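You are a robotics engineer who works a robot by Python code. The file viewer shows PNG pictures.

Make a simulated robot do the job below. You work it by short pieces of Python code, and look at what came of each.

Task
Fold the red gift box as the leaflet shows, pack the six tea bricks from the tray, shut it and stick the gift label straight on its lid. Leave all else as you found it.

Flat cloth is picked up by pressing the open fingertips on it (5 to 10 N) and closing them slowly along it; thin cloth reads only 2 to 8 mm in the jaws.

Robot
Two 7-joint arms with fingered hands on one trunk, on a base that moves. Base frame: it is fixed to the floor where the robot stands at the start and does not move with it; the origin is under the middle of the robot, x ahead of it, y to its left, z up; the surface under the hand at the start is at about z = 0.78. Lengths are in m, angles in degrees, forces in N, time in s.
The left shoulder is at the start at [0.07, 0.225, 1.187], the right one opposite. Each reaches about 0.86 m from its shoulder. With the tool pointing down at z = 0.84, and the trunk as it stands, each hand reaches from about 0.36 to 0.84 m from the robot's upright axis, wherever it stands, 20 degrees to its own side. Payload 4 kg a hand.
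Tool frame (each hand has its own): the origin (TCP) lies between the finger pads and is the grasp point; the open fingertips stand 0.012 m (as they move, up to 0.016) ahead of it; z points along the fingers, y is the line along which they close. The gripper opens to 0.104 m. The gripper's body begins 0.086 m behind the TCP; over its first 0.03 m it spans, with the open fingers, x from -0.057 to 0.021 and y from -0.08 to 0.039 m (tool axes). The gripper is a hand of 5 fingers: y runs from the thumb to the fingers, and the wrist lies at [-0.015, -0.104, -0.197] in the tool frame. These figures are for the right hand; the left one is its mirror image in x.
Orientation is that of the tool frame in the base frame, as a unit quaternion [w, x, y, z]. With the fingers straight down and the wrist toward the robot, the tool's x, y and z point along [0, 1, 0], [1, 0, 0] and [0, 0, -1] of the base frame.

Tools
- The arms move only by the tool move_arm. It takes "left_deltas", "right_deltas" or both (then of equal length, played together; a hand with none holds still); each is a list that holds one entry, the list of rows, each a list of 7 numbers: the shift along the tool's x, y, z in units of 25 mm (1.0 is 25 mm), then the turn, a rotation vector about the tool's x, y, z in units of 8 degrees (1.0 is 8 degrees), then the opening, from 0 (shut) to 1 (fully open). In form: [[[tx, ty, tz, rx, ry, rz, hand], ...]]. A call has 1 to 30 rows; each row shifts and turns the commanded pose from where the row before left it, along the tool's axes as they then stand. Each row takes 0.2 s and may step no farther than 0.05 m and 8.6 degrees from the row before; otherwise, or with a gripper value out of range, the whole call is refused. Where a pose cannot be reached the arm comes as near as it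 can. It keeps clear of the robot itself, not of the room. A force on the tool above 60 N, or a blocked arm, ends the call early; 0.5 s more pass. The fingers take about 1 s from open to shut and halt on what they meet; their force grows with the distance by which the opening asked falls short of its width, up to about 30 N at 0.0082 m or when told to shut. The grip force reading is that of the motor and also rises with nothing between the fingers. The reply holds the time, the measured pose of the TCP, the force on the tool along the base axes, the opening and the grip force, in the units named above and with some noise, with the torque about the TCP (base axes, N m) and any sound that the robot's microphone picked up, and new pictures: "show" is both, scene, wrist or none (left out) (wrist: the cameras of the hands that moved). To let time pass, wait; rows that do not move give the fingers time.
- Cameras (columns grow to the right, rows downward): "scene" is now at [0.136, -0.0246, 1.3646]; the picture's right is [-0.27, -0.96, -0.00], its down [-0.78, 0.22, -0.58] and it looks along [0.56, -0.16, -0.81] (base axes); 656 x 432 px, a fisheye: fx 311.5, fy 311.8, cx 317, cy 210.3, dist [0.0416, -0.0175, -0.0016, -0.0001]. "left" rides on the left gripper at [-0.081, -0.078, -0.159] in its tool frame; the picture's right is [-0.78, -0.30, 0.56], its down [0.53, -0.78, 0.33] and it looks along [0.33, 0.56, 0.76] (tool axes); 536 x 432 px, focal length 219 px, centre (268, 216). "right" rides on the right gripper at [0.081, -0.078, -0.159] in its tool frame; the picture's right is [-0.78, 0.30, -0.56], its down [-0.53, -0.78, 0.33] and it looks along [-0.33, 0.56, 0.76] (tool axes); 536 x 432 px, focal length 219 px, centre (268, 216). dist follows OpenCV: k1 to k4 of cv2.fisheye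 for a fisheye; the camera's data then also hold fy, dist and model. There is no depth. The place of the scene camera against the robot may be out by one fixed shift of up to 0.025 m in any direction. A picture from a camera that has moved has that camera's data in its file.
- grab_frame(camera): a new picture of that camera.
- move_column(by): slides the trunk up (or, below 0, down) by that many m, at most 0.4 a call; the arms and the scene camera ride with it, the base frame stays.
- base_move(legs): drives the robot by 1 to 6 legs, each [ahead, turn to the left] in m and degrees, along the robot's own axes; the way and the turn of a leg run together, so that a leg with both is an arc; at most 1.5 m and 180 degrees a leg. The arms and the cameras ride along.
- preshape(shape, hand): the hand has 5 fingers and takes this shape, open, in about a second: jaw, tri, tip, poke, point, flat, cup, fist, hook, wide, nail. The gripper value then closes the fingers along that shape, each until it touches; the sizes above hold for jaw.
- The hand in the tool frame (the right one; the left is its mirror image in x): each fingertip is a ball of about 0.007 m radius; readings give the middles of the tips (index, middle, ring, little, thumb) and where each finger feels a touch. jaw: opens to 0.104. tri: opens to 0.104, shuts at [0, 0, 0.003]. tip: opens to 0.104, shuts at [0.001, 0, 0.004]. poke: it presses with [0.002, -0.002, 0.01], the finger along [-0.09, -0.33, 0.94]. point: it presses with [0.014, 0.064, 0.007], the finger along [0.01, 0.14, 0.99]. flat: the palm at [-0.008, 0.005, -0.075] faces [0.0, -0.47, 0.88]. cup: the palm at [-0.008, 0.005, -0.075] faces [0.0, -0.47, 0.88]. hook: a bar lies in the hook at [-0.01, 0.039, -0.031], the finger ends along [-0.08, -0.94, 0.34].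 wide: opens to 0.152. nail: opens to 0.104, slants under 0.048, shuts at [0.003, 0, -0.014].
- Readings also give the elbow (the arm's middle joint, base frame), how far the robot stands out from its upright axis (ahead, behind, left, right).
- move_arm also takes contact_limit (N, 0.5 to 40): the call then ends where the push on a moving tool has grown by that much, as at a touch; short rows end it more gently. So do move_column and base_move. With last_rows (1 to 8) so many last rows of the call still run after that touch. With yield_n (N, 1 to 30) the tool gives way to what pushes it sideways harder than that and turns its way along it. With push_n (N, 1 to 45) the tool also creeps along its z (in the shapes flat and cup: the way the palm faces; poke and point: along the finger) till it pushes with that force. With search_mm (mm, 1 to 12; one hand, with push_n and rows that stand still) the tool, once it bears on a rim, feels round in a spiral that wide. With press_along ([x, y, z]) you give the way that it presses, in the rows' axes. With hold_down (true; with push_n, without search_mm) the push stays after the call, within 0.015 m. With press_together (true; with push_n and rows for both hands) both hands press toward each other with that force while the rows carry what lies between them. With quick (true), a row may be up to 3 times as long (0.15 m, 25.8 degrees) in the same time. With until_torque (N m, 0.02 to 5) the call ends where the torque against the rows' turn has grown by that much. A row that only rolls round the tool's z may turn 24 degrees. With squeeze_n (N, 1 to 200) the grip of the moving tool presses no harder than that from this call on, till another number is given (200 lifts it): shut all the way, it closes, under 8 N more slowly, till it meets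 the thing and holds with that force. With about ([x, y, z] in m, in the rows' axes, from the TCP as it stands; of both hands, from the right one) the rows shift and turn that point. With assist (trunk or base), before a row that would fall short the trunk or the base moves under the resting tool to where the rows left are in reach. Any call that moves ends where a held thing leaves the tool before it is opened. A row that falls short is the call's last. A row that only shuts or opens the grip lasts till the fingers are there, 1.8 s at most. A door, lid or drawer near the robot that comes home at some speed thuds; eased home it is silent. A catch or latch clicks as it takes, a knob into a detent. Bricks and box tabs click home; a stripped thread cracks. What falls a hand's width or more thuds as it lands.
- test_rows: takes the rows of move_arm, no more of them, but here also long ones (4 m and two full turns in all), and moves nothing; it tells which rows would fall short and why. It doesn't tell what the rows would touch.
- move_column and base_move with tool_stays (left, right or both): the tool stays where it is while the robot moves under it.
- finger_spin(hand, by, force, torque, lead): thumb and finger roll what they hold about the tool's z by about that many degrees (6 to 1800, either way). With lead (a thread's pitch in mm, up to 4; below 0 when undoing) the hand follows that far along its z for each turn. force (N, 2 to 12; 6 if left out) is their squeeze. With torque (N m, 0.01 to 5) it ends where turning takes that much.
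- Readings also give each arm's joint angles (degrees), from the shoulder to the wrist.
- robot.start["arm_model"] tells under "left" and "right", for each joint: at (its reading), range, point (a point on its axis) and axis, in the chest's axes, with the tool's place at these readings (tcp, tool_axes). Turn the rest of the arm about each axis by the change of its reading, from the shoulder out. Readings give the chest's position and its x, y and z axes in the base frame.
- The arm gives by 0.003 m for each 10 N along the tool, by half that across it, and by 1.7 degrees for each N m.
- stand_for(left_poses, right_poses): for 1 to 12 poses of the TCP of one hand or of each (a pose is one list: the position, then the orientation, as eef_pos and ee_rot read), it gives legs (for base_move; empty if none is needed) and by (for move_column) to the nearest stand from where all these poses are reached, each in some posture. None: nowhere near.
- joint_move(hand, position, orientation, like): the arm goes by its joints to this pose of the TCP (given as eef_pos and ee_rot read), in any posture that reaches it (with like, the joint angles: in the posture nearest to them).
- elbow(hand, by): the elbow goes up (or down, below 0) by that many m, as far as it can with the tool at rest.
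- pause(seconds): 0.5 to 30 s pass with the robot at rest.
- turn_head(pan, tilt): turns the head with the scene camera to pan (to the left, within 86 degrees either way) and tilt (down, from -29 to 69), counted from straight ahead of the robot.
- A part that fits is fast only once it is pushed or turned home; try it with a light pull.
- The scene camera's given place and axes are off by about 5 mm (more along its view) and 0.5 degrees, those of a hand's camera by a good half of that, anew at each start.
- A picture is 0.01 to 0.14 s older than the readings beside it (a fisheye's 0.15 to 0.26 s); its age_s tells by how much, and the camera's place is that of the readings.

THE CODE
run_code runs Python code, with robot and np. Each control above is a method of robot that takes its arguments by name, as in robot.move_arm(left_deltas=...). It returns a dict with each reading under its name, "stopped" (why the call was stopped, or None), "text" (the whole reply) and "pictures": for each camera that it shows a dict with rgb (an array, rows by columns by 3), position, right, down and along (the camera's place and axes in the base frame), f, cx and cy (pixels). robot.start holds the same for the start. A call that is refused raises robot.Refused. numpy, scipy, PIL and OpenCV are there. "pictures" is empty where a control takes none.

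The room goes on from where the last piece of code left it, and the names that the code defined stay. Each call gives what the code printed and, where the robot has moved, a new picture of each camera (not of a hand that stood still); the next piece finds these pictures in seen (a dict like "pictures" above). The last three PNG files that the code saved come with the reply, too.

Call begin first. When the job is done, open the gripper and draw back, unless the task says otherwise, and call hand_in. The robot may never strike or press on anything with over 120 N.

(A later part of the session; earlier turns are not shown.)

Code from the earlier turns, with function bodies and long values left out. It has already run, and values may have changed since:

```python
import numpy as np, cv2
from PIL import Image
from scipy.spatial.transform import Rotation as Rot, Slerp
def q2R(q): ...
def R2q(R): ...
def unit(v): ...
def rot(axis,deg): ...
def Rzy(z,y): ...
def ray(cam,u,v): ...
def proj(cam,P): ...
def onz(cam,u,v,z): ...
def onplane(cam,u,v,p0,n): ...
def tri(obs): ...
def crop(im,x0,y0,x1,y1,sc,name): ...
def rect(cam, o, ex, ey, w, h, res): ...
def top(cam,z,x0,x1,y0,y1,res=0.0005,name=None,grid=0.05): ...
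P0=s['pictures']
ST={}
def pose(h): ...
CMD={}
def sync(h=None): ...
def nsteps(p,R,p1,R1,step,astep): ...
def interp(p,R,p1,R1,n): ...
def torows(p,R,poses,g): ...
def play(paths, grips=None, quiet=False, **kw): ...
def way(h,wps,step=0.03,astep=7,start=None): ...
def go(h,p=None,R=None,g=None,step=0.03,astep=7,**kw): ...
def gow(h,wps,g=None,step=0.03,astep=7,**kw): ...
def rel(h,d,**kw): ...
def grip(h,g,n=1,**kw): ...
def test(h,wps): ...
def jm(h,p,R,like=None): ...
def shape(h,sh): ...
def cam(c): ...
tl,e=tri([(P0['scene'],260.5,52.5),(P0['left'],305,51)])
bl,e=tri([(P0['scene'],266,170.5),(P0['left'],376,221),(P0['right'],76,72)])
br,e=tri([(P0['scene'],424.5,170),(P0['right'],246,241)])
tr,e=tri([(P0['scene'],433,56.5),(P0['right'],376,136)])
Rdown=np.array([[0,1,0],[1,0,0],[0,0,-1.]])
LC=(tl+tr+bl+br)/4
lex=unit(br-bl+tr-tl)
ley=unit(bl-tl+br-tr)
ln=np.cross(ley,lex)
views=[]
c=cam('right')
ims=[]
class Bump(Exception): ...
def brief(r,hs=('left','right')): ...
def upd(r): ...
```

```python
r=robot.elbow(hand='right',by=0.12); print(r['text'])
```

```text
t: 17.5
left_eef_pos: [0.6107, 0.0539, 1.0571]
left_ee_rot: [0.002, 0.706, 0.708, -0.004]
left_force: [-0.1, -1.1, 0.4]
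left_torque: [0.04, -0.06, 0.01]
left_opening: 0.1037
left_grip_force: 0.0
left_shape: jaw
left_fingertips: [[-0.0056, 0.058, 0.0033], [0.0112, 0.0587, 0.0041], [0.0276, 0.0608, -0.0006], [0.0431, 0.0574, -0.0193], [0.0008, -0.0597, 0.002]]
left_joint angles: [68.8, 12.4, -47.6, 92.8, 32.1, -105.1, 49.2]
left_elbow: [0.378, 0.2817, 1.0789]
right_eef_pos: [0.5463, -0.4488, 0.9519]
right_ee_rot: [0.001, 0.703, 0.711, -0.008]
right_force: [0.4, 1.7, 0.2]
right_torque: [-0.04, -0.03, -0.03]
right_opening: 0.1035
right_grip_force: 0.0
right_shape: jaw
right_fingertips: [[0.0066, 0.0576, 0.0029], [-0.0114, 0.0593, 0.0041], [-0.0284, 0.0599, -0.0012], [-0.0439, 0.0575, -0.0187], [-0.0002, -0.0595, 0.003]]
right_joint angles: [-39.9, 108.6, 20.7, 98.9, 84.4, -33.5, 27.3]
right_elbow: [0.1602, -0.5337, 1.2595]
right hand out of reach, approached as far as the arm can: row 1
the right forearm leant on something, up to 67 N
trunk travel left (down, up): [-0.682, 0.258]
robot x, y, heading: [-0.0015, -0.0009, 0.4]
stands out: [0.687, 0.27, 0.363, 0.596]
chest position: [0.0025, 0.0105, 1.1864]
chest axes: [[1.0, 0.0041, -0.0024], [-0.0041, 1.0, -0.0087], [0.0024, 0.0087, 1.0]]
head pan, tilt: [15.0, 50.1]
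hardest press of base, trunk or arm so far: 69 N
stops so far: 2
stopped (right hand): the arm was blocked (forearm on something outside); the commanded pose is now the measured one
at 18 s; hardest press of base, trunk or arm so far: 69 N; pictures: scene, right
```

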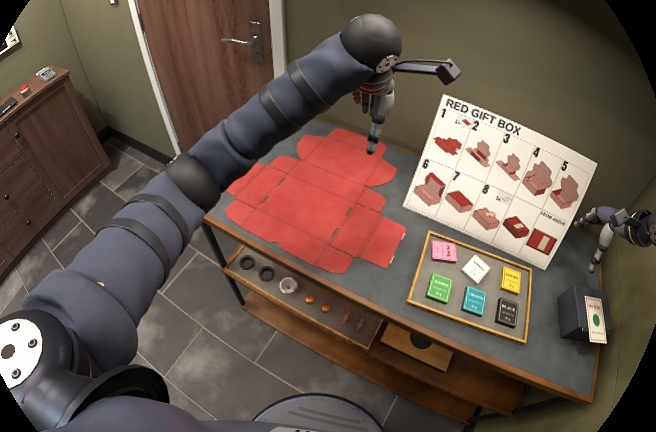

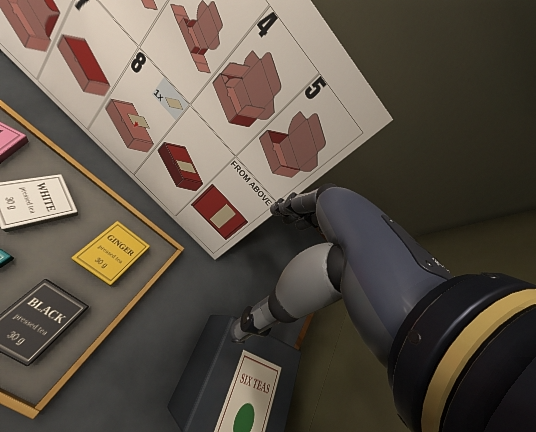

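```python
for k,v in r.items():
    if k not in('pictures','text'): ST[k]=v
sync('right')
try:
    r=go('right',CMD['right'][0]+np.array([0.035,0.15,0.0]),step=0.025)
except Bump: pass
print(ST['right_elbow'],ST['right_joint angles'],ST['stands out'],ST['robot x, y, heading'],ST['chest position'],ST['chest axes'])
```

```text
t: 18.7
left_eef_pos: [0.6087, 0.0536, 1.0601]
left_ee_rot: [0.002, 0.706, 0.709, -0.003]
left_force: [0.3, 0.2, 0.5]
left_torque: [-0.02, 0.01, -0.02]
left_opening: 0.1037
left_grip_force: 0.1
left_shape: jaw
left_fingertips: [[-0.0056, 0.058, 0.0033], [0.0112, 0.0587, 0.0041], [0.0276, 0.0608, -0.0006], [0.0431, 0.0574, -0.0193], [0.0008, -0.0597, 0.002]]
left_joint angles: [68.8, 12.4, -47.6, 92.8, 32.0, -105.0, 49.2]
left_elbow: [0.3759, 0.2841, 1.0811]
right_eef_pos: [0.5448, -0.4474, 0.9507]
right_ee_rot: [0.001, 0.705, 0.71, -0.007]
right_force: [0.3, -1.6, 0.1]
right_torque: [0.1, 0.03, 0.04]
right_opening: 0.1035
right_grip_force: 0.0
right_shape: jaw
right_fingertips: [[0.0066, 0.0576, 0.0029], [-0.0114, 0.0593, 0.0041], [-0.0284, 0.0599, -0.0012], [-0.0439, 0.0575, -0.0187], [-0.0002, -0.0595, 0.003]]
right_joint angles: [-40.6, 109.3, 20.8, 99.1, 83.7, -33.0, 28.8]
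right_elbow: [0.1604, -0.5333, 1.2617]
right joints allow a turn about the tool's z of: [130.0, 0.0]
the right forearm leant on something, up to 58 N
trunk travel left (down, up): [-0.682, 0.258]
robot x, y, heading: [-0.0015, -0.0009, 0.4]
stands out: [0.685, 0.27, 0.362, 0.596]
chest position: [0.0004, 0.0089, 1.1862]
chest axes: [[1.0, 0.004, -0.0003], [-0.004, 1.0, -0.0076], [0.0003, 0.0076, 1.0]]
head pan, tilt: [15.0, 50.1]
hardest press of base, trunk or arm so far: 69 N
stops so far: 3
stopped in row 2 (right hand): the arm was blocked (forearm on something outside); the commanded pose is now the measured one
[0.1604, -0.5333, 1.2617] [-40.6, 109.3, 20.8, 99.1, 83.7, -33.0, 28.8] [0.685, 0.27, 0.362, 0.596] [-0.0015, -0.0009, 0.4] [0.0004, 0.0089, 1.1862] [[1.0, 0.004, -0.0003], [-0.004, 1.0, -0.0076], [0.0003, 0.0076, 1.0]]
at 19 s; hardest press of base, trunk or arm so far: 69 N; pictures: scene
```

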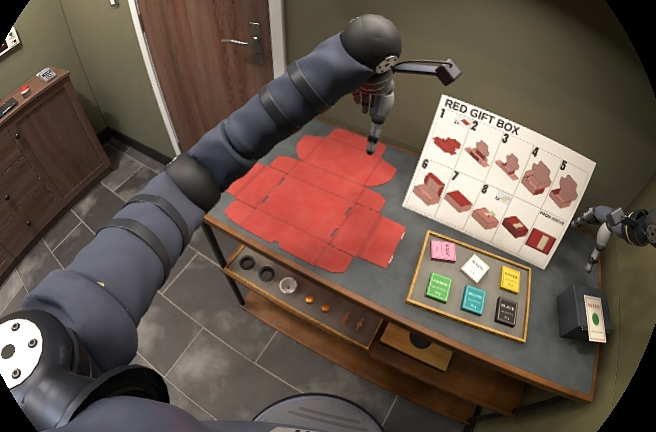

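```python
sync('right')
try:
    r=go('right',CMD['right'][0]+np.array([0.045,0.135,0.0]),step=0.048)
except Bump: pass
print(ST['right_elbow'],ST['right_joint angles'],ST['stands out'],ST['robot x, y, heading'],ST['chest position'],ST['chest axes'])
```

```text
t: 19.8
left_eef_pos: [0.6076, 0.0508, 1.0587]
left_ee_rot: [0.001, 0.706, 0.709, -0.002]
left_force: [-0.3, -0.4, 0.5]
left_torque: [0.04, 0.02, -0.02]
left_opening: 0.1037
left_grip_force: 0.0
left_shape: jaw
left_fingertips: [[-0.0056, 0.058, 0.0033], [0.0112, 0.0587, 0.0041], [0.0276, 0.0608, -0.0006], [0.0431, 0.0574, -0.0193], [0.0008, -0.0597, 0.002]]
left_joint angles: [68.7, 12.4, -47.7, 92.8, 32.0, -105.0, 49.2]
left_elbow: [0.3759, 0.2841, 1.0811]
right_eef_pos: [0.546, -0.4427, 0.9499]
right_ee_rot: [0.002, 0.704, 0.71, -0.006]
right_force: [-0.3, -0.4, 0.0]
right_torque: [0.03, 0.02, -0.04]
right_opening: 0.1035
right_grip_force: 0.0
right_shape: jaw
right_fingertips: [[0.0066, 0.0576, 0.0029], [-0.0114, 0.0593, 0.0041], [-0.0284, 0.0599, -0.0012], [-0.0439, 0.0575, -0.0187], [-0.0002, -0.0595, 0.003]]
right_joint angles: [-41.3, 110.4, 21.0, 99.6, 82.6, -32.6, 31.0]
right_elbow: [0.1689, -0.5292, 1.266]
right joints allow a turn about the tool's z of: [130.0, 0.0]
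the right forearm leant on something, up to 47 N
trunk travel left (down, up): [-0.682, 0.258]
robot x, y, heading: [-0.0015, -0.0009, 0.4]
stands out: [0.684, 0.27, 0.36, 0.598]
chest position: [-0.0014, 0.0055, 1.187]
chest axes: [[1.0, 0.0042, 0.0009], [-0.0041, 1.0, -0.0049], [-0.0009, 0.0049, 1.0]]
head pan, tilt: [15.0, 50.1]
hardest press of base, trunk or arm so far: 69 N
stops so far: 4
stopped in row 1 (right hand): the arm was blocked; the commanded pose is now the measured one
[0.1689, -0.5292, 1.266] [-41.3, 110.4, 21.0, 99.6, 82.6, -32.6, 31.0] [0.684, 0.27, 0.36, 0.598] [-0.0015, -0.0009, 0.4] [-0.0014, 0.0055, 1.187] [[1.0, 0.0042, 0.0009], [-0.0041, 1.0, -0.0049], [-0.0009, 0.0049, 1.0]]
at 20 s; hardest press of base, trunk or arm so far: 69 N; pictures: scene, right
```

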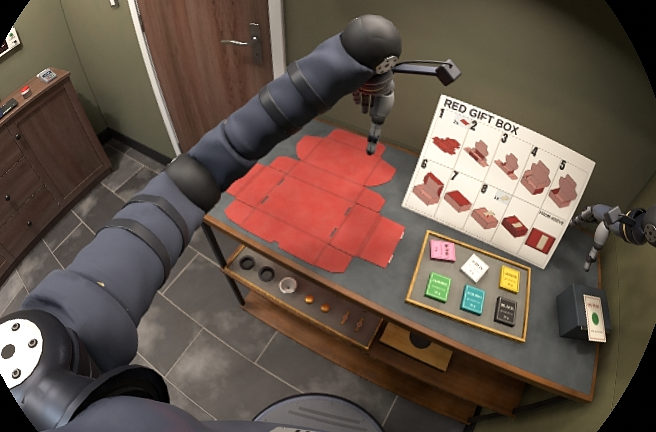

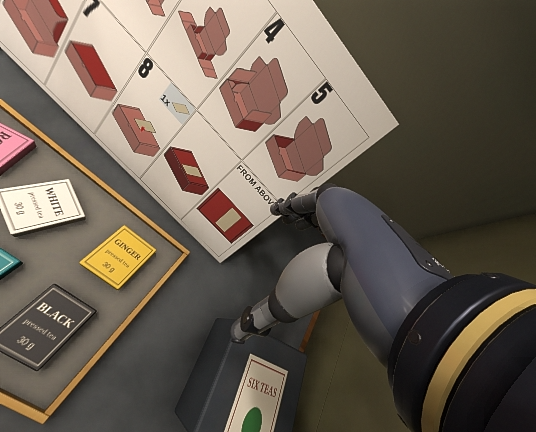

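```python
sync('right')
try:
    r=go('right',CMD['right'][0]+np.array([0.04,0.12,0.0]),step=0.012)
except Bump: pass
print(ST['right_elbow'],ST['right_joint angles'],ST['stands out'],ST['robot x, y, heading'],ST['chest position'],ST['chest axes'])
```

```text
t: 22.4
left_eef_pos: [0.6098, 0.0473, 1.0591]
left_ee_rot: [0.0, 0.705, 0.709, -0.001]
left_force: [0.4, -0.5, 0.4]
left_torque: [0.02, 0.01, 0.02]
left_opening: 0.1037
left_grip_force: 0.0
left_shape: jaw
left_fingertips: [[-0.0056, 0.058, 0.0033], [0.0112, 0.0587, 0.0041], [0.0276, 0.0608, -0.0006], [0.0431, 0.0574, -0.0193], [0.0008, -0.0597, 0.002]]
left_joint angles: [68.8, 12.4, -47.7, 92.8, 32.0, -105.0, 49.2]
left_elbow: [0.3759, 0.2841, 1.0811]
right_eef_pos: [0.5868, -0.3267, 0.9466]
right_ee_rot: [-0.001, 0.704, 0.71, -0.006]
right_force: [0.7, -0.4, 1.4]
right_torque: [0.03, -0.02, 0.01]
right_opening: 0.1035
right_grip_force: 0.1
right_shape: jaw
right_fingertips: [[0.0066, 0.0576, 0.0029], [-0.0114, 0.0593, 0.0041], [-0.0284, 0.0599, -0.0012], [-0.0439, 0.0575, -0.0187], [-0.0002, -0.0595, 0.003]]
right_joint angles: [-52.9, 128.7, 29.9, 102.7, 70.1, -32.5, 61.7]
right_elbow: [0.2527, -0.4749, 1.3019]
right joints allow a turn about the tool's z of: [80.0, -10.0]
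the right forearm leant on something, up to 22 N
trunk travel left (down, up): [-0.682, 0.258]
robot x, y, heading: [-0.0015, -0.0009, 0.5]
stands out: [0.685, 0.27, 0.355, 0.557]
chest position: [0.0005, -0.0002, 1.1863]
chest axes: [[1.0, 0.0045, -0.0003], [-0.0045, 1.0, 0.0], [0.0003, 0.0, 1.0]]
head pan, tilt: [15.0, 50.1]
hardest press of base, trunk or arm so far: 69 N
stops so far: 4
[0.2527, -0.4749, 1.3019] [-52.9, 128.7, 29.9, 102.7, 70.1, -32.5, 61.7] [0.685, 0.27, 0.355, 0.557] [-0.0015, -0.0009, 0.5] [0.0005, -0.0002, 1.1863] [[1.0, 0.0045, -0.0003], [-0.0045, 1.0, 0.0], [0.0003, 0.0, 1.0]]
at 22 s; hardest press of base, trunk or arm so far: 69 N; pictures: scene, right, left
```

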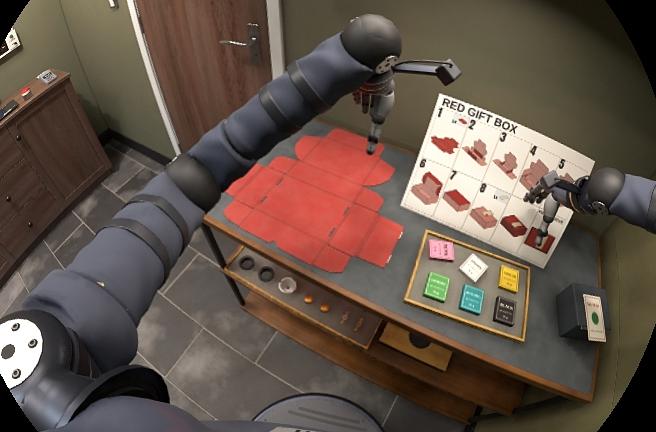

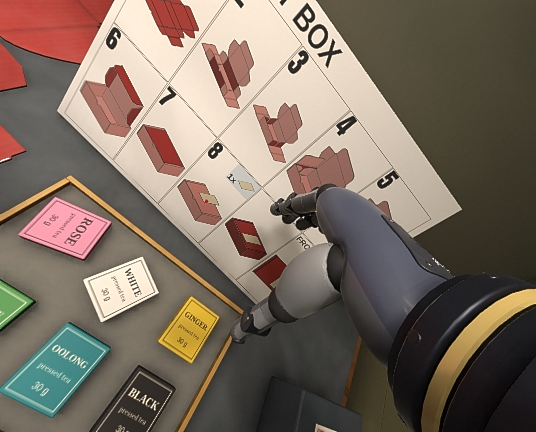

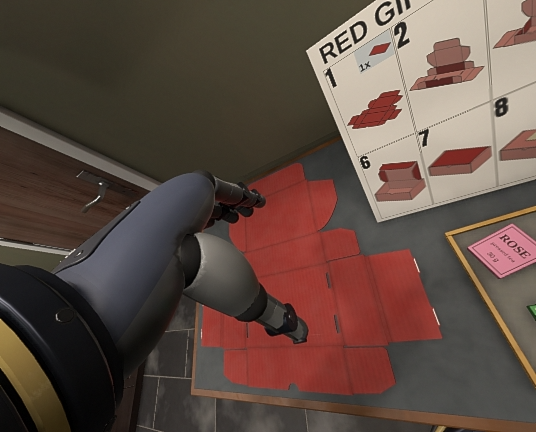

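```python
helpers3=r'''
from scipy.optimize import least_squares
AM=robot.start['arm_model']
def chest():
    return np.array(ST['chest position']),np.array(ST['chest axes']).T
def fk(h,q,ch=None,full=False):
    m=AM[h]; R=np.eye(3); t=np.zeros(3); pts=[]
    for i in range(7):
        a=np.array(m['axis'][i]); p=np.array(m['point'][i])
        pts.append(R@p+t)
        Ri=Rot.from_rotvec(a/np.linalg.norm(a)*np.radians(q[i]-m['at'][i])).as_matrix()
        t=t+R@(p-Ri@p); R=R@Ri
    cp,cR=ch or chest()
    P=cp+cR@(R@np.array(m['tcp'])+t); RR=cR@R@np.array(m['tool_axes']).T
    if full: return P,RR,np.array([cp+cR@x for x in pts])
    return P,RR
def lims(h): 
    r=np.array(AM[h]['range']); return r[:,0],r[:,1]
def ik(h,p,R,q0,ch=None,w=0.0005,margin=2):
    lo,hi=lims(h); q0=np.clip(np.array(q0,float),lo+margin+0.01,hi-margin-0.01)
    def f(q):
        P,RR=fk(h,q,ch); return np.r_[(P-p)*100,Rot.from_matrix(R.T@RR).as_rotvec()*20,(q-q0)*w]
    s=least_squares(f,q0,bounds=(lo+margin,hi-margin),max_nfev=60)
    e=f(s.x); return s.x,np.linalg.norm(e[:3])*10,np.degrees(np.linalg.norm(e[3:6])/20)
def qnow(h): return np.array(ST[h+'_joint angles'])
'''
open('/workdir/helpers3.py','w').write(helpers3)
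exec(helpers3)
for h in('left','right'):
    P,RR,pts=fk(h,qnow(h),full=True); print(P,pose(h)[0],pts[3],ST[h+'_elbow'],np.degrees(Rot.from_matrix(RR.T@pose(h)[1]).magnitude()))
    print((pts[5:]-P)@RR)
r=upd(robot.move_column(by=0.17)); sync(); brief(r)
r=upd(robot.turn_head(pan=0,tilt=60))
top(r['pictures']['scene'],0.0,-0.3,1.5,-0.8,1.8,0.0025,'a.png',grid=0.2)
```

```text
[0.6091 0.0457 1.0594] [0.6098 0.0473 1.0591] [0.3774 0.283  1.0811] [0.3759, 0.2841, 1.0811] 0.23816115973736438
[[ 0.015  -0.1045 -0.1972]
 [ 0.015  -0.0714 -0.1533]]
[ 0.587  -0.3253  0.945 ] [ 0.5868 -0.3267  0.9466] [ 0.2537 -0.4752  1.3017] [0.2527, -0.4749, 1.3019] 0.2286970213326909
[[-0.015  -0.1044 -0.1972]
 [-0.015  -0.0714 -0.1533]]
t=25.0 | L p=[0.6087 0.046  1.2282] F=[-0.2  0.3  0. ] op=0.1037 err=[0. 0. 0.] 0.0deg | R p=[ 0.5872 -0.3266  1.1144] F=[ 0.1  0.  -0.4] op=0.1035 err=[0. 0. 0.] 0.0deg
at 26 s; hardest press of base, trunk or arm so far: 69 N; pictures: scene, right, left, a.png
```

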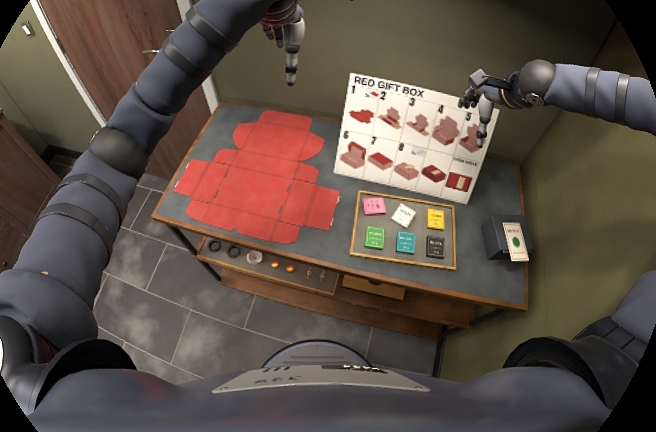

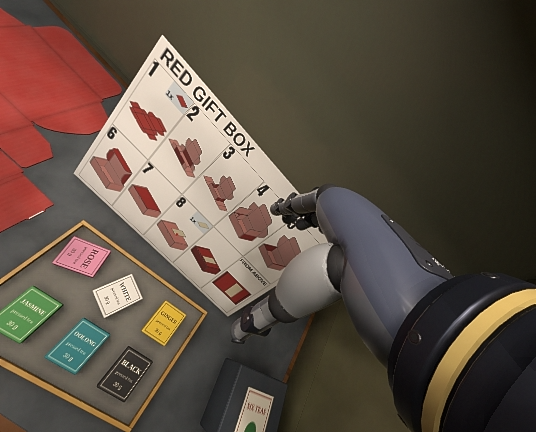

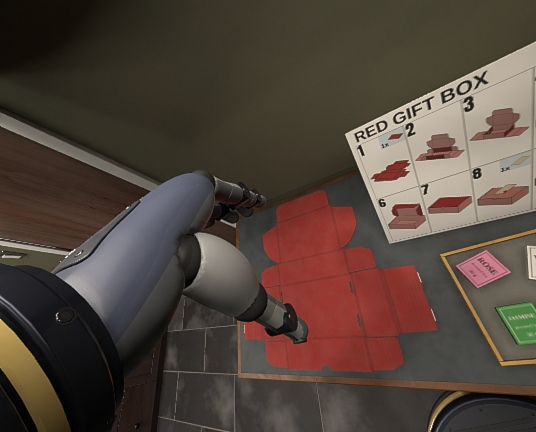

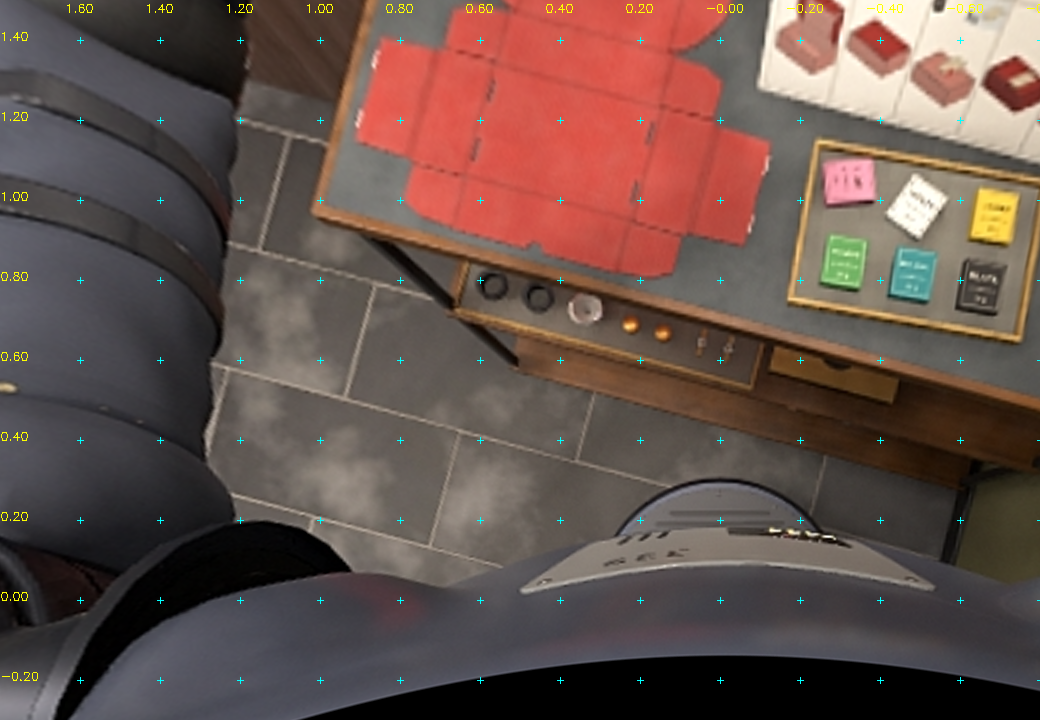

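```python
r=upd(robot.base_move(legs=[[0,74.5],[0.32,0],[0,-90]])); sync(); brief(r); print(ST['robot x, y, heading'],ST['stands out'])
r=upd(robot.turn_head(pan=0,tilt=55))
top(r['pictures']['scene'],0.775,0.35,1.1,-0.2,0.6,0.0008,'a.png')
```

```text
t=35.5 | L p=[0.6889 0.2114 1.2282] F=[0.5 0.7 0.1] op=0.1037 err=[0. 0. 0.] 0.0deg | R p=[ 0.5783 -0.1464  1.1156] F=[ 0.4  0.2 -0.2] op=0.1035 err=[0. 0. 0.] 0.0deg
[0.0812, 0.3107, -13.6] [0.686, 0.27, 0.355, 0.556]
at 37 s; hardest press of base, trunk or arm so far: 69 N; pictures: scene, right, left, a.png
```

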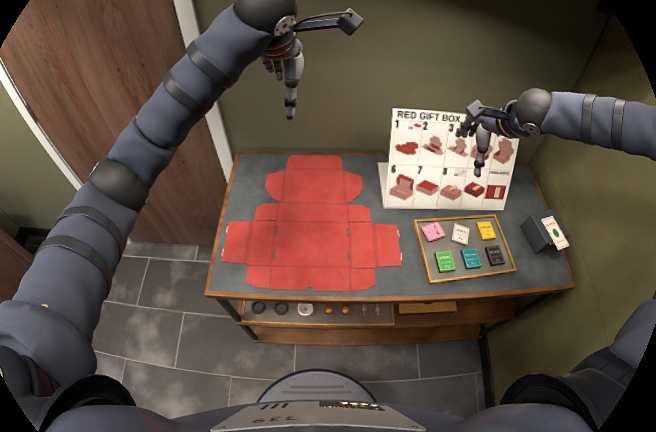

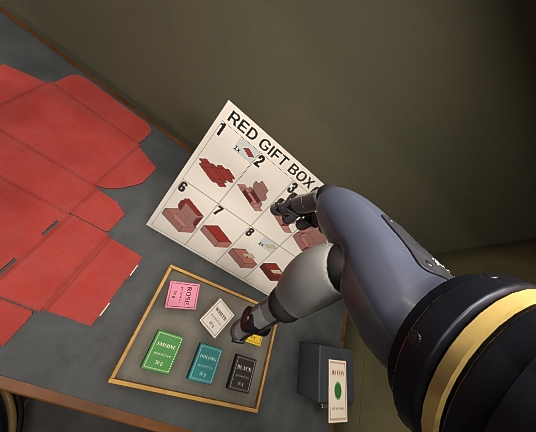

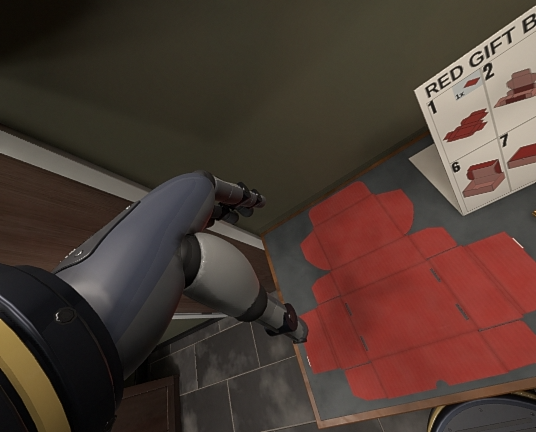

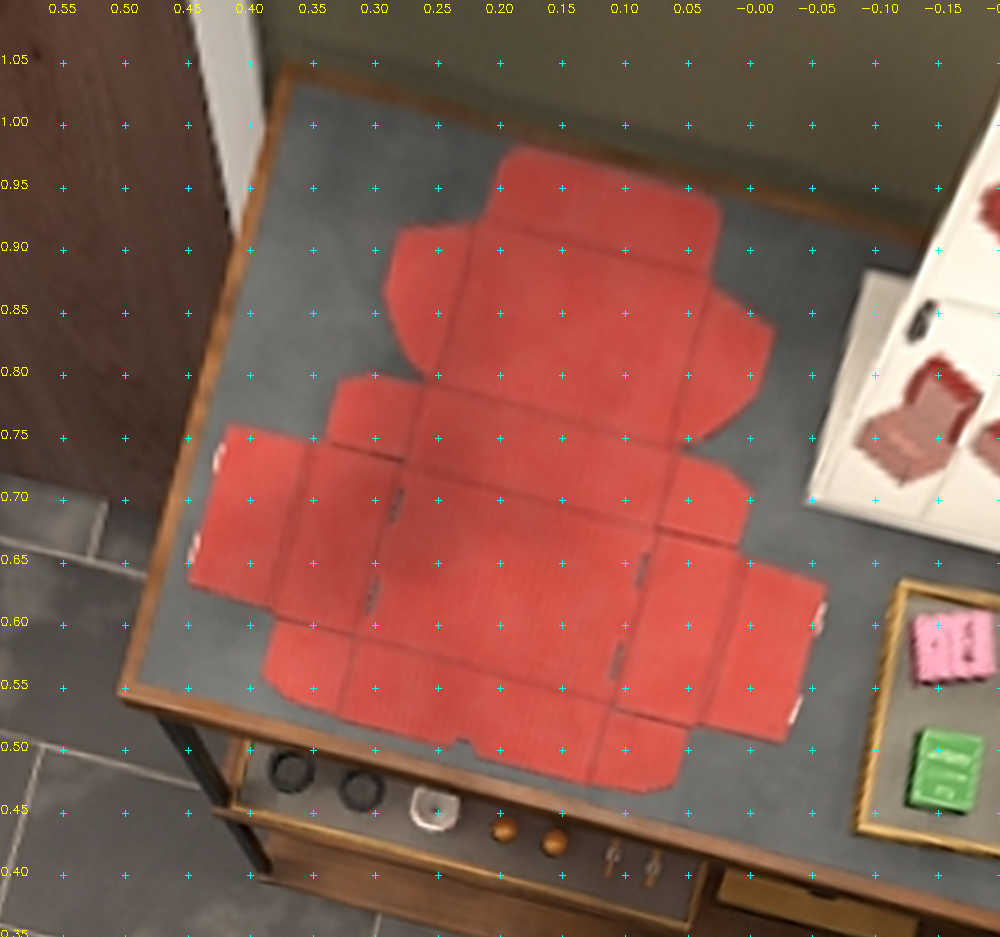

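```python
helpers4=r'''
TW=rot([0,0,1],14.5)
def wcam(c):
    c=dict(c)
    for k in('position','right','down','along'): c[k]=TW@np.array(c[k])
    return c
class Bump(Exception): pass
def upd(r,guard=True):
    for k,v in r.items():
        if k in('pictures',): continue
        if k.endswith(('_eef_pos','_force','_torque','_elbow')) and not k.endswith('grip_force') or k=='chest position': v=TW@np.array(v)
        elif k.endswith('_ee_rot'): v=R2q(TW@q2R(v))
        elif k=='chest axes': v=np.array(v)@TW.T
        ST[k]=v
    if guard and('leant on' in r['text'] or 'arm was blocked' in r['text'] or 'bumped' in r['text']):
        brief(r); sync(); raise Bump()
    return r
def brief(r,hs=('left','right')):
    out='t=%.1f'%r['t']
    if r.get('stopped'): out+=' STOP: '+str(r['stopped'])
    for h in hs:
        p,R=pose(h)
        out+=' | %s p=%s F=%s op=%.4f'%(h[0].upper(),p,np.round(ST[h+'_force'],1),ST[h+'_opening'])
        if h in CMD:
            e=p-CMD[h][0]; a=np.degrees(Rot.from_matrix(R.T@CMD[h][1]).magnitude())
            out+=' err=%s %.1fdeg'%(np.round(e*1000,1),a)
    print(out)
    known=('t:','left_','right_','trunk travel','robot x','stands out','chest ','head pan','right joints allow','left joints allow','hardest press','stops so far','stopped in')
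    for l in r['text'].split('\n'):
        if l.strip() and (not l.startswith(known) or 'touch' in l): print('   >',l)
def cam(c):
    r=robot.grab_frame(camera=c); return wcam(r['pictures'][c])
def jm(h,p,R,like=None):
    kw={} if like is None else {'like':[float(x) for x in like]}
    r=upd(robot.joint_move(hand=h,position=[float(x) for x in TW.T@np.array(p)],orientation=R2q(TW.T@R),**kw)); CMD[h]=(np.array(p,float),R); brief(r,(h,))
    if r['stopped']: sync(h)
    return r
def tips(h):
    p,R=pose(h); return p+np.array(ST[h+'_fingertips'])@R.T
def col(by,**kw):
    r=upd(robot.move_column(by=by,**kw)); sync(); brief(r); return r
def head(pan,tilt): return upd(robot.turn_head(pan=pan,tilt=tilt))
def wait(t=1.0):
    r=upd(robot.pause(seconds=t)); brief(r); return r
Rdown=np.array([[0,1,0],[1,0,0],[0,0,-1.]])
X,Y,Z=np.eye(3)
'''
open('/workdir/helpers4.py','w').write(helpers4)
exec(helpers4)
P0w={k:wcam(v) for k,v in P0.items()}; viewsw=[wcam(c) for c in views]
upd(r); sync()
print(CMD)
test('right',[([0.50,0.15,1.10],Rdown)])
test('left',[([0.55,0.48,1.15],Rdown)])
```

```text
{'left': (array([0.6126, 0.376 , 1.2296]), array([[-0.0149,  0.9999,  0.    ],
       [ 0.9999,  0.0149,  0.    ],
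       [ 0.    ,  0.    , -1.    ]])), 'right': (array([0.5965, 0.0044, 1.1154]), array([[-0.0221,  0.9997, -0.008 ],
       [ 0.9997,  0.0221, -0.004 ],
       [-0.0038, -0.0081, -1.    ]]))}
every row is in reach
right fingertips at the last pose, as now bent (base frame): [[0.578, 0.01, 1.098], [0.575, -0.006, 1.097], [0.571, -0.023, 1.101], [0.565, -0.037, 1.12], [0.464, 0.034, 1.098]]
every row is in reach
left fingertips at the last pose, as now bent (base frame): [[0.708, 0.306, 1.147], [0.713, 0.322, 1.146], [0.718, 0.338, 1.15], [0.719, 0.354, 1.169], [0.596, 0.341, 1.148]]
at 37 s; hardest press of base, trunk or arm so far: 69 N; pictures: scene
```

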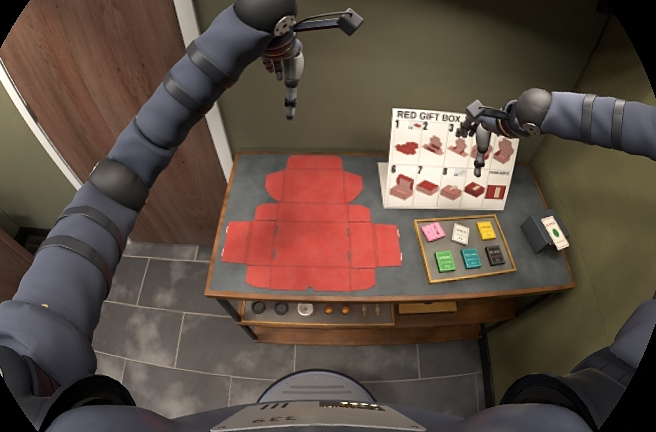

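```python
rng=np.random.default_rng(0)
def sols(h,p,R,n=30,ch=None,show=True):
    lo,hi=lims(h); out=[]
    for i in range(n):
        q0=lo+(hi-lo)*(0.15+0.7*rng.random(7))
        q,e,a=ik(h,np.array(p),R,q0,ch)
        if e<1 and a<0.5:
            pts=fk(h,q,ch,True)[2]; m=np.min(np.minimum(q-lo,hi-q))
            out.append((m,q,pts[3]))
    out.sort(key=lambda t:-t[0])
    if show:
        for m,q,el in out[:8]: print('%.0f'%m,np.round(q),np.round(el,2))
    return out
print(chest())
a=sols('right',[0.5,0.17,1.0],Rdown); print(); b=sols('left',[0.5,0.48,1.0],Rdown)
print(qnow('left'),qnow('right'))
```

```text
(array([0.0058, 0.3218, 1.3558]), array([[ 0.9999, -0.0154,  0.0002],
       [ 0.0154,  0.9999, -0.0001],
       [-0.0002,  0.0001,  1.    ]]))
25 [ 59.  48. -85. 119.  27. -75.  79.] [ 0.28 -0.13  1.24]
25 [ 46.  46. -69. 119.  24. -79.  70.] [ 0.26 -0.12  1.19]
25 [ 58.  48. -83. 119.  27. -75.  78.] [ 0.28 -0.13  1.23]
25 [ 71.  48. -99. 119.  29. -71.  87.] [ 0.3  -0.13  1.28]
25 [ 32.  40. -51. 119.  19. -84.  58.] [ 0.23 -0.1   1.14]
25 [  84.   45. -114.  119.   31.  -66.   96.] [ 0.32 -0.12  1.32]
25 [ 21.  31. -37. 119.  13. -87.  45.] [ 0.2  -0.06  1.09]
25 [ 21.  32. -38. 119.  13. -87.  46.] [ 0.2  -0.06  1.09]

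26 [ 70.  47. -97. 118.  29. -70.  84.] [0.29 0.78 1.27]
26 [  74.   46. -102.  118.   30.  -69.   87.] [0.3  0.78 1.29]
26 [ 69.  47. -96. 118.  29. -71.  84.] [0.29 0.78 1.27]
26 [ 61.  47. -86. 118.  28. -74.  78.] [0.28 0.78 1.24]
26 [ 60.  47. -86. 118.  28. -74.  78.] [0.28 0.78 1.24]
26 [ 53.  46. -78. 118.  26. -76.  73.] [0.27 0.78 1.21]
26 [  84.   44. -114.  118.   31.  -65.   95.] [0.32 0.77 1.32]
26 [ 46.  45. -69. 118.  24. -78.  68.] [0.25 0.77 1.19]
[  68.8   12.4  -47.7   92.7   32.1 -105.    49.2] [-52.8 128.7  29.9 102.6  70.2 -32.5  61.6]
at 37 s; hardest press of base, trunk or arm so far: 69 N; pictures: none, as the robot has not moved
```

```python
r=go('left',[0.55,0.50,1.15],Rdown)
r=go('right',[0.55,0.08,1.15],Rdown)
r=jm('right',[0.52,0.10,1.10],Rdown,like=[40,45,-60,115,22,-80,65]); print(qnow('right'),ST['right_elbow'])
r=play({'left':way('left',[[0.52,0.50,0.92]]),'right':way('right',[[0.52,0.14,0.92]])})
print(qnow('left'),qnow('right'))
cl=cam('left');cr=cam('right')
top(cl,0.775,0.36,0.96,0.03,0.65,0.0006,'a.png');top(cr,0.775,0.36,0.96,0.03,0.65,0.0006,'b.png');
```

```text
t=38.4 | L p=[0.5501 0.498  1.1492] F=[-0.4  0.6 -0.9] op=0.1040 err=[ 0.1 -2.  -0.8] 0.3deg
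t=39.8 | R p=[0.5506 0.0789 1.1503] F=[ 0.3 -0.1  0.6] op=0.1035 err=[ 0.6 -1.1  0.3] 0.3deg
t=43.3 | R p=[0.5198 0.1006 1.098 ] F=[-0.2 -0.1 -0.9] op=0.1035 err=[-0.2  0.6 -2. ] 0.3deg
[ 44.5  53.8 -47.1 122.7  39.5 -84.6  54.3] [ 0.2384 -0.1531  1.2206]
t=45.4 | L p=[0.5208 0.4995 0.9181] F=[ 0.   1.  -0.1] op=0.1040 err=[ 0.8 -0.5 -1.9] 0.3deg | R p=[0.5211 0.1406 0.9177] F=[ 0.6 -0.7 -0.2] op=0.1035 err=[ 1.1  0.6 -2.3] 0.0deg
[ 25.8  36.7 -50.5 104.8  14.3 -68.7  52.5] [ 29.9  42.8 -57.7 106.3  16.  -66.6  60.1]
at 45 s; hardest press of base, trunk or arm so far: 69 N; pictures: scene, right, left, a.png, b.png
```

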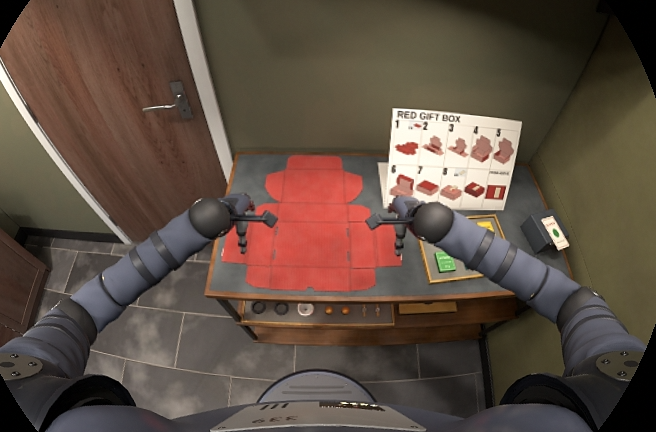

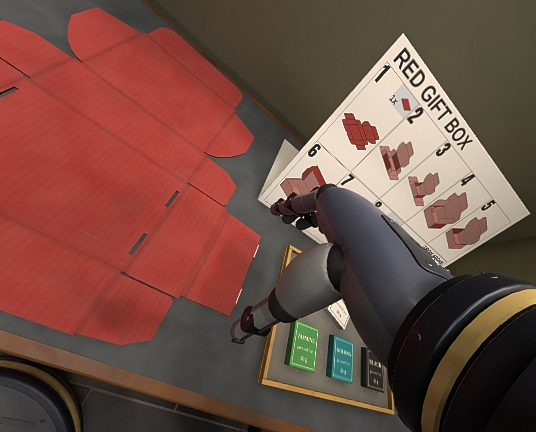

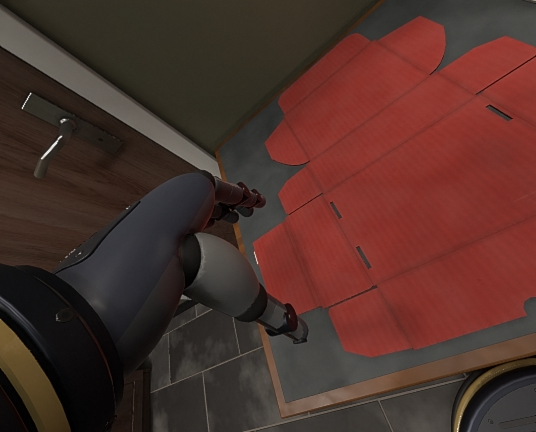

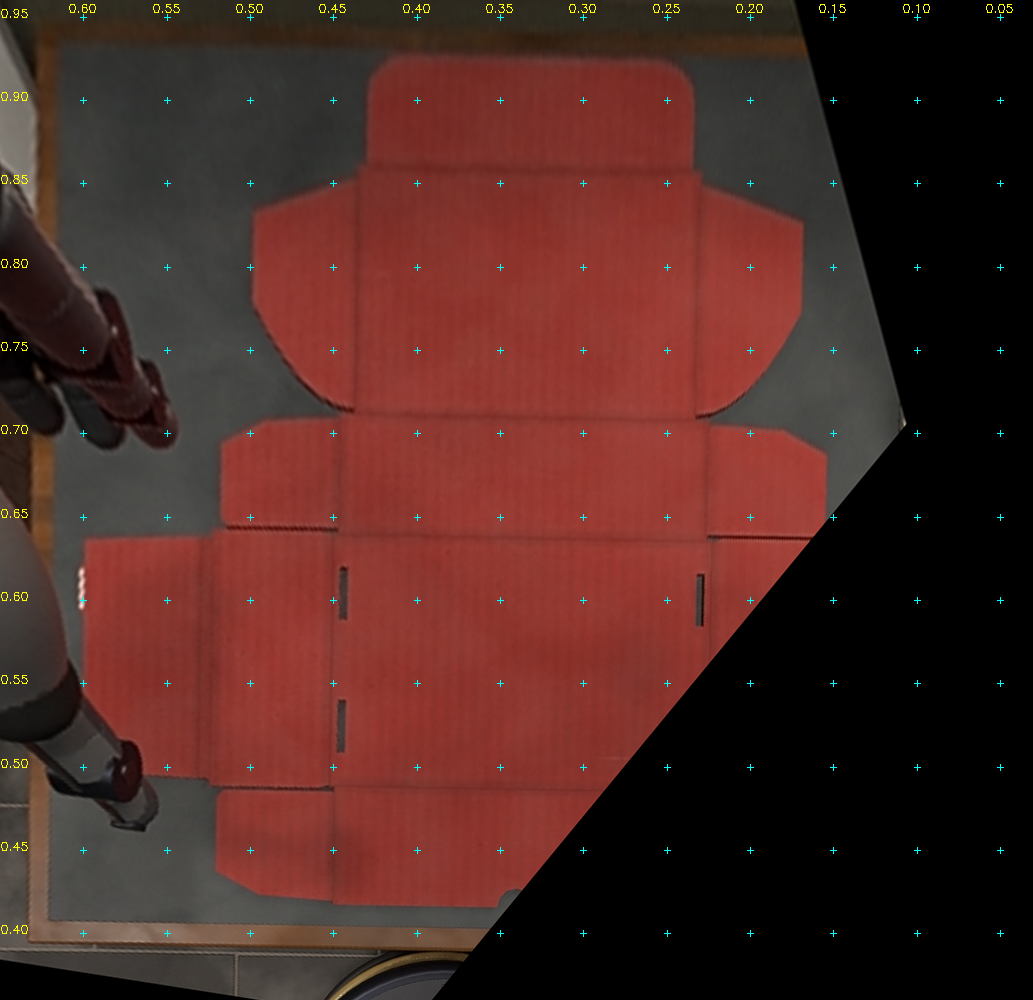

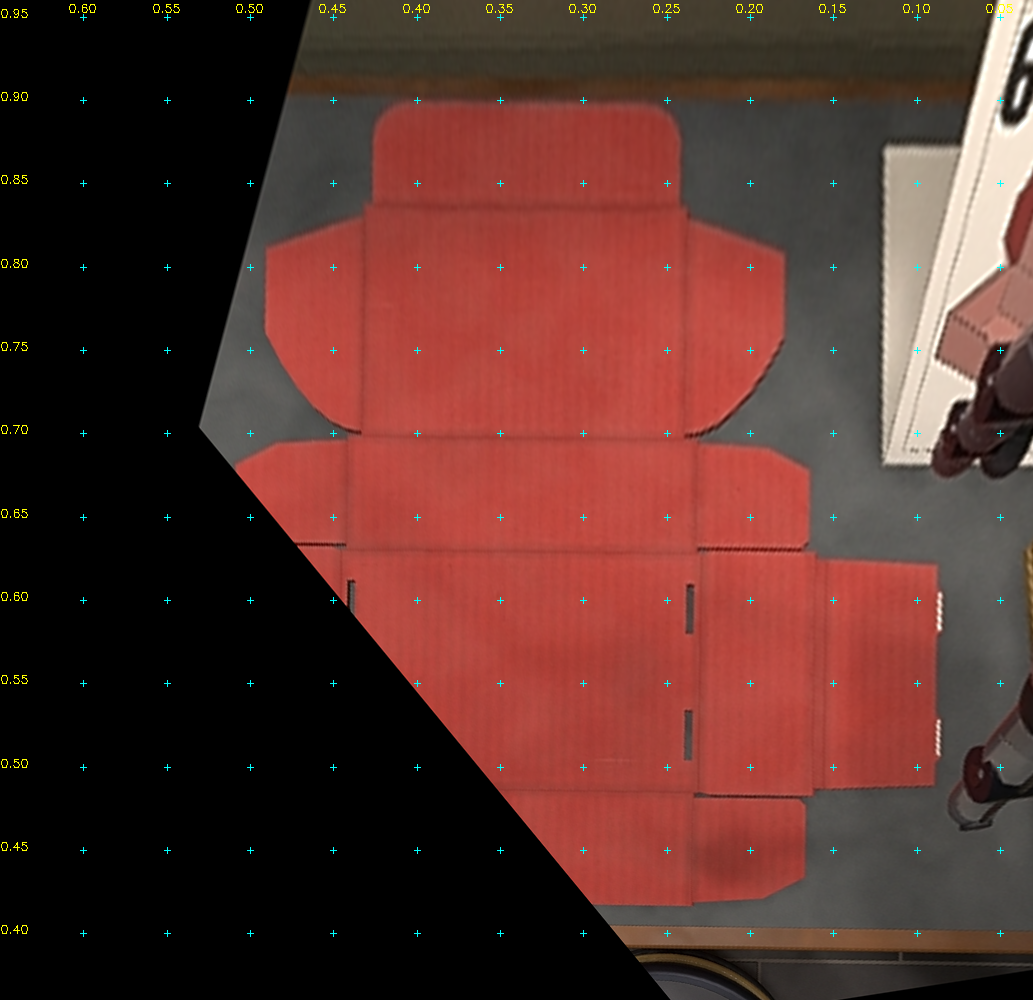

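```python
CAL=[('left',cl),('right',cr),('scene',cam('scene'))]
def mir(p,R,v0=0.325):
    M=np.diag([1,-1,1.]); p=np.array(p,float); return np.array([p[0],2*v0-p[1],p[2]]),M@R@np.diag([-1,1,1.])
posesL=[([0.50,0.42,0.90],Rdown),([0.60,0.40,0.90],rot(Z,-30)@Rdown),([0.62,0.46,0.88],rot(Z,-60)@rot(Y,-10)@Rdown),
        ([0.62,0.36,0.98],rot(Z,-35)@rot(Y,15)@Rdown),([0.50,0.38,0.88],rot(Z,-20)@rot(Y,-25)@Rdown),([0.55,0.42,0.90],rot(Z,-20)@rot(X,25)@Rdown),([0.58,0.36,0.90],rot(Z,-30)@rot(X,-20)@Rdown),([0.52,0.50,0.95],Rdown)]
go('right',[0.48,0.05,1.0],Rdown)
for p,R in posesL:
    go('left',p,R); wait(0.5); CAL.append(('left',cam('left')))
go('left',[0.50,0.60,1.0],Rdown)
for p,R in posesL:
    p,R=mir(p,R); go('right',p,R); robot.pause(seconds=0.5); CAL.append(('right',cam('right')))
go('right',[0.48,0.05,1.0],Rdown)
for pan,tilt in((20,55),(-20,60),(0,40),(0,68),(0,55)):
    head(pan,tilt); robot.pause(seconds=0.5); CAL.append(('scene',cam('scene')))
def sheet(ims,nc,name):
    while len(ims)%nc: ims=ims+[ims[0]*0]
    Image.fromarray(np.vstack([np.hstack(ims[i:i+nc]) for i in range(0,len(ims),nc)])).save(name)
sheet([top(c,0.775,0.36,0.96,0.03,0.65,0.002,grid=0) for n,c in CAL],6,'a.png')
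```

```text
t=46.7 | R p=[0.4816 0.0501 0.9997] F=[-0.9 -0.   0.2] op=0.1035 err=[ 1.6  0.1 -0.3] 0.1deg
t=47.9 | L p=[0.5007 0.4204 0.9   ] F=[ 0.1  0.2 -0.1] op=0.1040 err=[0.7 0.4 0. ] 0.3deg
t=48.4 | L p=[0.501  0.4205 0.9002] F=[ 0.4  0.7 -0.4] op=0.1040 err=[1.  0.5 0.2] 0.3deg | R p=[0.483  0.0512 0.9993] F=[ 0.6 -0.3  0.7] op=0.1035 err=[ 3.   1.2 -0.7] 0.0deg
t=49.8 | L p=[0.6004 0.3985 0.8986] F=[-0.4 -0.3  0. ] op=0.1040 err=[ 0.4 -1.5 -1.4] 0.3deg
t=50.3 | L p=[0.6021 0.3986 0.9012] F=[0.1 0.3 0. ] op=0.1040 err=[ 2.1 -1.4  1.2] 0.3deg | R p=[0.4833 0.051  0.9991] F=[-0.6 -0.6  0. ] op=0.1035 err=[ 3.3  1.  -0.9] 0.0deg
t=51.8 | L p=[0.6207 0.459  0.8788] F=[ 0.2  0.7 -0.4] op=0.1040 err=[ 0.7 -1.  -1.2] 0.2deg
t=52.3 | L p=[0.6208 0.4588 0.8788] F=[ 0.2  0.4 -0.1] op=0.1040 err=[ 0.8 -1.2 -1.2] 0.2deg | R p=[0.4832 0.0512 0.9993] F=[ 1.2 -0.2  0.5] op=0.1035 err=[ 3.2  1.2 -0.7] 0.0deg
t=53.9 | L p=[0.6198 0.3576 0.9787] F=[-0.3  0.3  0.4] op=0.1040 err=[-0.2 -2.4 -1.3] 0.4deg
t=54.4 | L p=[0.6201 0.3578 0.9786] F=[-0.6  0.4 -0.2] op=0.1040 err=[ 0.1 -2.2 -1.4] 0.4deg | R p=[0.4821 0.0499 0.9999] F=[-1.   0.7 -0.1] op=0.1035 err=[ 2.1 -0.1 -0.1] 0.0deg
t=56.3 | L p=[0.5003 0.3793 0.8786] F=[ 0.6 -0.3 -0.1] op=0.1040 err=[ 0.3 -0.7 -1.4] 0.2deg
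t=56.8 | L p=[0.5003 0.3797 0.8789] F=[ 0.5 -0.4 -0.1] op=0.1040 err=[ 0.3 -0.3 -1.1] 0.2deg | R p=[0.482  0.0502 1.    ] F=[0.2 1.4 1.2] op=0.1035 err=[2.  0.2 0. ] 0.0deg
t=58.6 | L p=[0.5512 0.4192 0.8982] F=[ 0.7 -0.2  0.4] op=0.1040 err=[ 1.2 -0.8 -1.8] 0.3deg
t=59.1 | L p=[0.5513 0.4188 0.8982] F=[ 0.1  0.5 -0.1] op=0.1040 err=[ 1.3 -1.2 -1.8] 0.2deg | R p=[0.4827 0.0499 0.9993] F=[-0.1 -0.8  0.8] op=0.1035 err=[ 2.7 -0.1 -0.7] 0.0deg
t=61.0 | L p=[0.5805 0.3585 0.8985] F=[ 0.4 -0.2 -0.3] op=0.1040 err=[ 0.5 -1.5 -1.5] 0.2deg
t=61.5 | L p=[0.5807 0.3586 0.8982] F=[-1.1  0.1  0.2] op=0.1040 err=[ 0.7 -1.4 -1.8] 0.4deg | R p=[0.4829 0.05   0.9992] F=[ 0.8 -0.4  0.7] op=0.1035 err=[ 2.9 -0.  -0.8] 0.0deg
t=63.2 | L p=[0.5185 0.4981 0.9488] F=[ 0.4 -0.4 -0.1] op=0.1040 err=[-1.5 -1.9 -1.2] 0.5deg
t=63.7 | L p=[0.5187 0.4977 0.9488] F=[-0.2  0.6 -0.3] op=0.1040 err=[-1.3 -2.3 -1.2] 0.1deg | R p=[0.4826 0.0501 0.9994] F=[-0.3  0.9  0.4] op=0.1035 err=[ 2.6  0.1 -0.6] 0.0deg
t=65.0 | L p=[0.4996 0.5998 0.9994] F=[ 0.1 -1.3  0.6] op=0.1040 err=[-0.4 -0.2 -0.6] 0.1deg
t=67.0 | R p=[0.4993 0.2277 0.8998] F=[-0.2 -1.  -0.3] op=0.1035 err=[-0.7 -2.3 -0.2] 0.1deg
t=69.1 | R p=[0.6004 0.25   0.9006] F=[-0.9 -0.1 -0.6] op=0.1035 err=[ 0.4 -0.   0.6] 0.4deg
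t=71.1 | R p=[0.6196 0.1899 0.8808] F=[-0.1  0.4  1.4] op=0.1035 err=[-0.4 -0.1  0.8] 0.4deg
t=73.4 | R p=[0.6203 0.2905 0.9821] F=[ 0.1  0.9 -0.9] op=0.1035 err=[0.3 0.5 2.1] 0.3deg
t=75.8 | R p=[0.4992 0.2694 0.879 ] F=[ 0.1  0.4 -0.5] op=0.1035 err=[-0.8 -0.6 -1. ] 0.2deg
t=77.9 | R p=[0.5493 0.2309 0.9004] F=[ 0.1 -0.6 -0.2] op=0.1035 err=[-0.7  0.9  0.4] 0.4deg
t=80.3 | R p=[0.5809 0.2908 0.8998] F=[0.1 0.2 0.2] op=0.1035 err=[ 0.9  0.8 -0.2] 0.2deg
t=82.4 | R p=[0.5216 0.1503 0.9498] F=[ 0.1 -0.4 -1. ] op=0.1035 err=[ 1.6  0.3 -0.2] 0.4deg
t=84.2 | R p=[0.4798 0.0512 0.9982] F=[ 0.7 -1.1  0.5] op=0.1035 err=[-0.2  1.2 -1.8] 0.3deg
at 93 s; hardest press of base, trunk or arm so far: 69 N; pictures: scene, right, left, a.png
```

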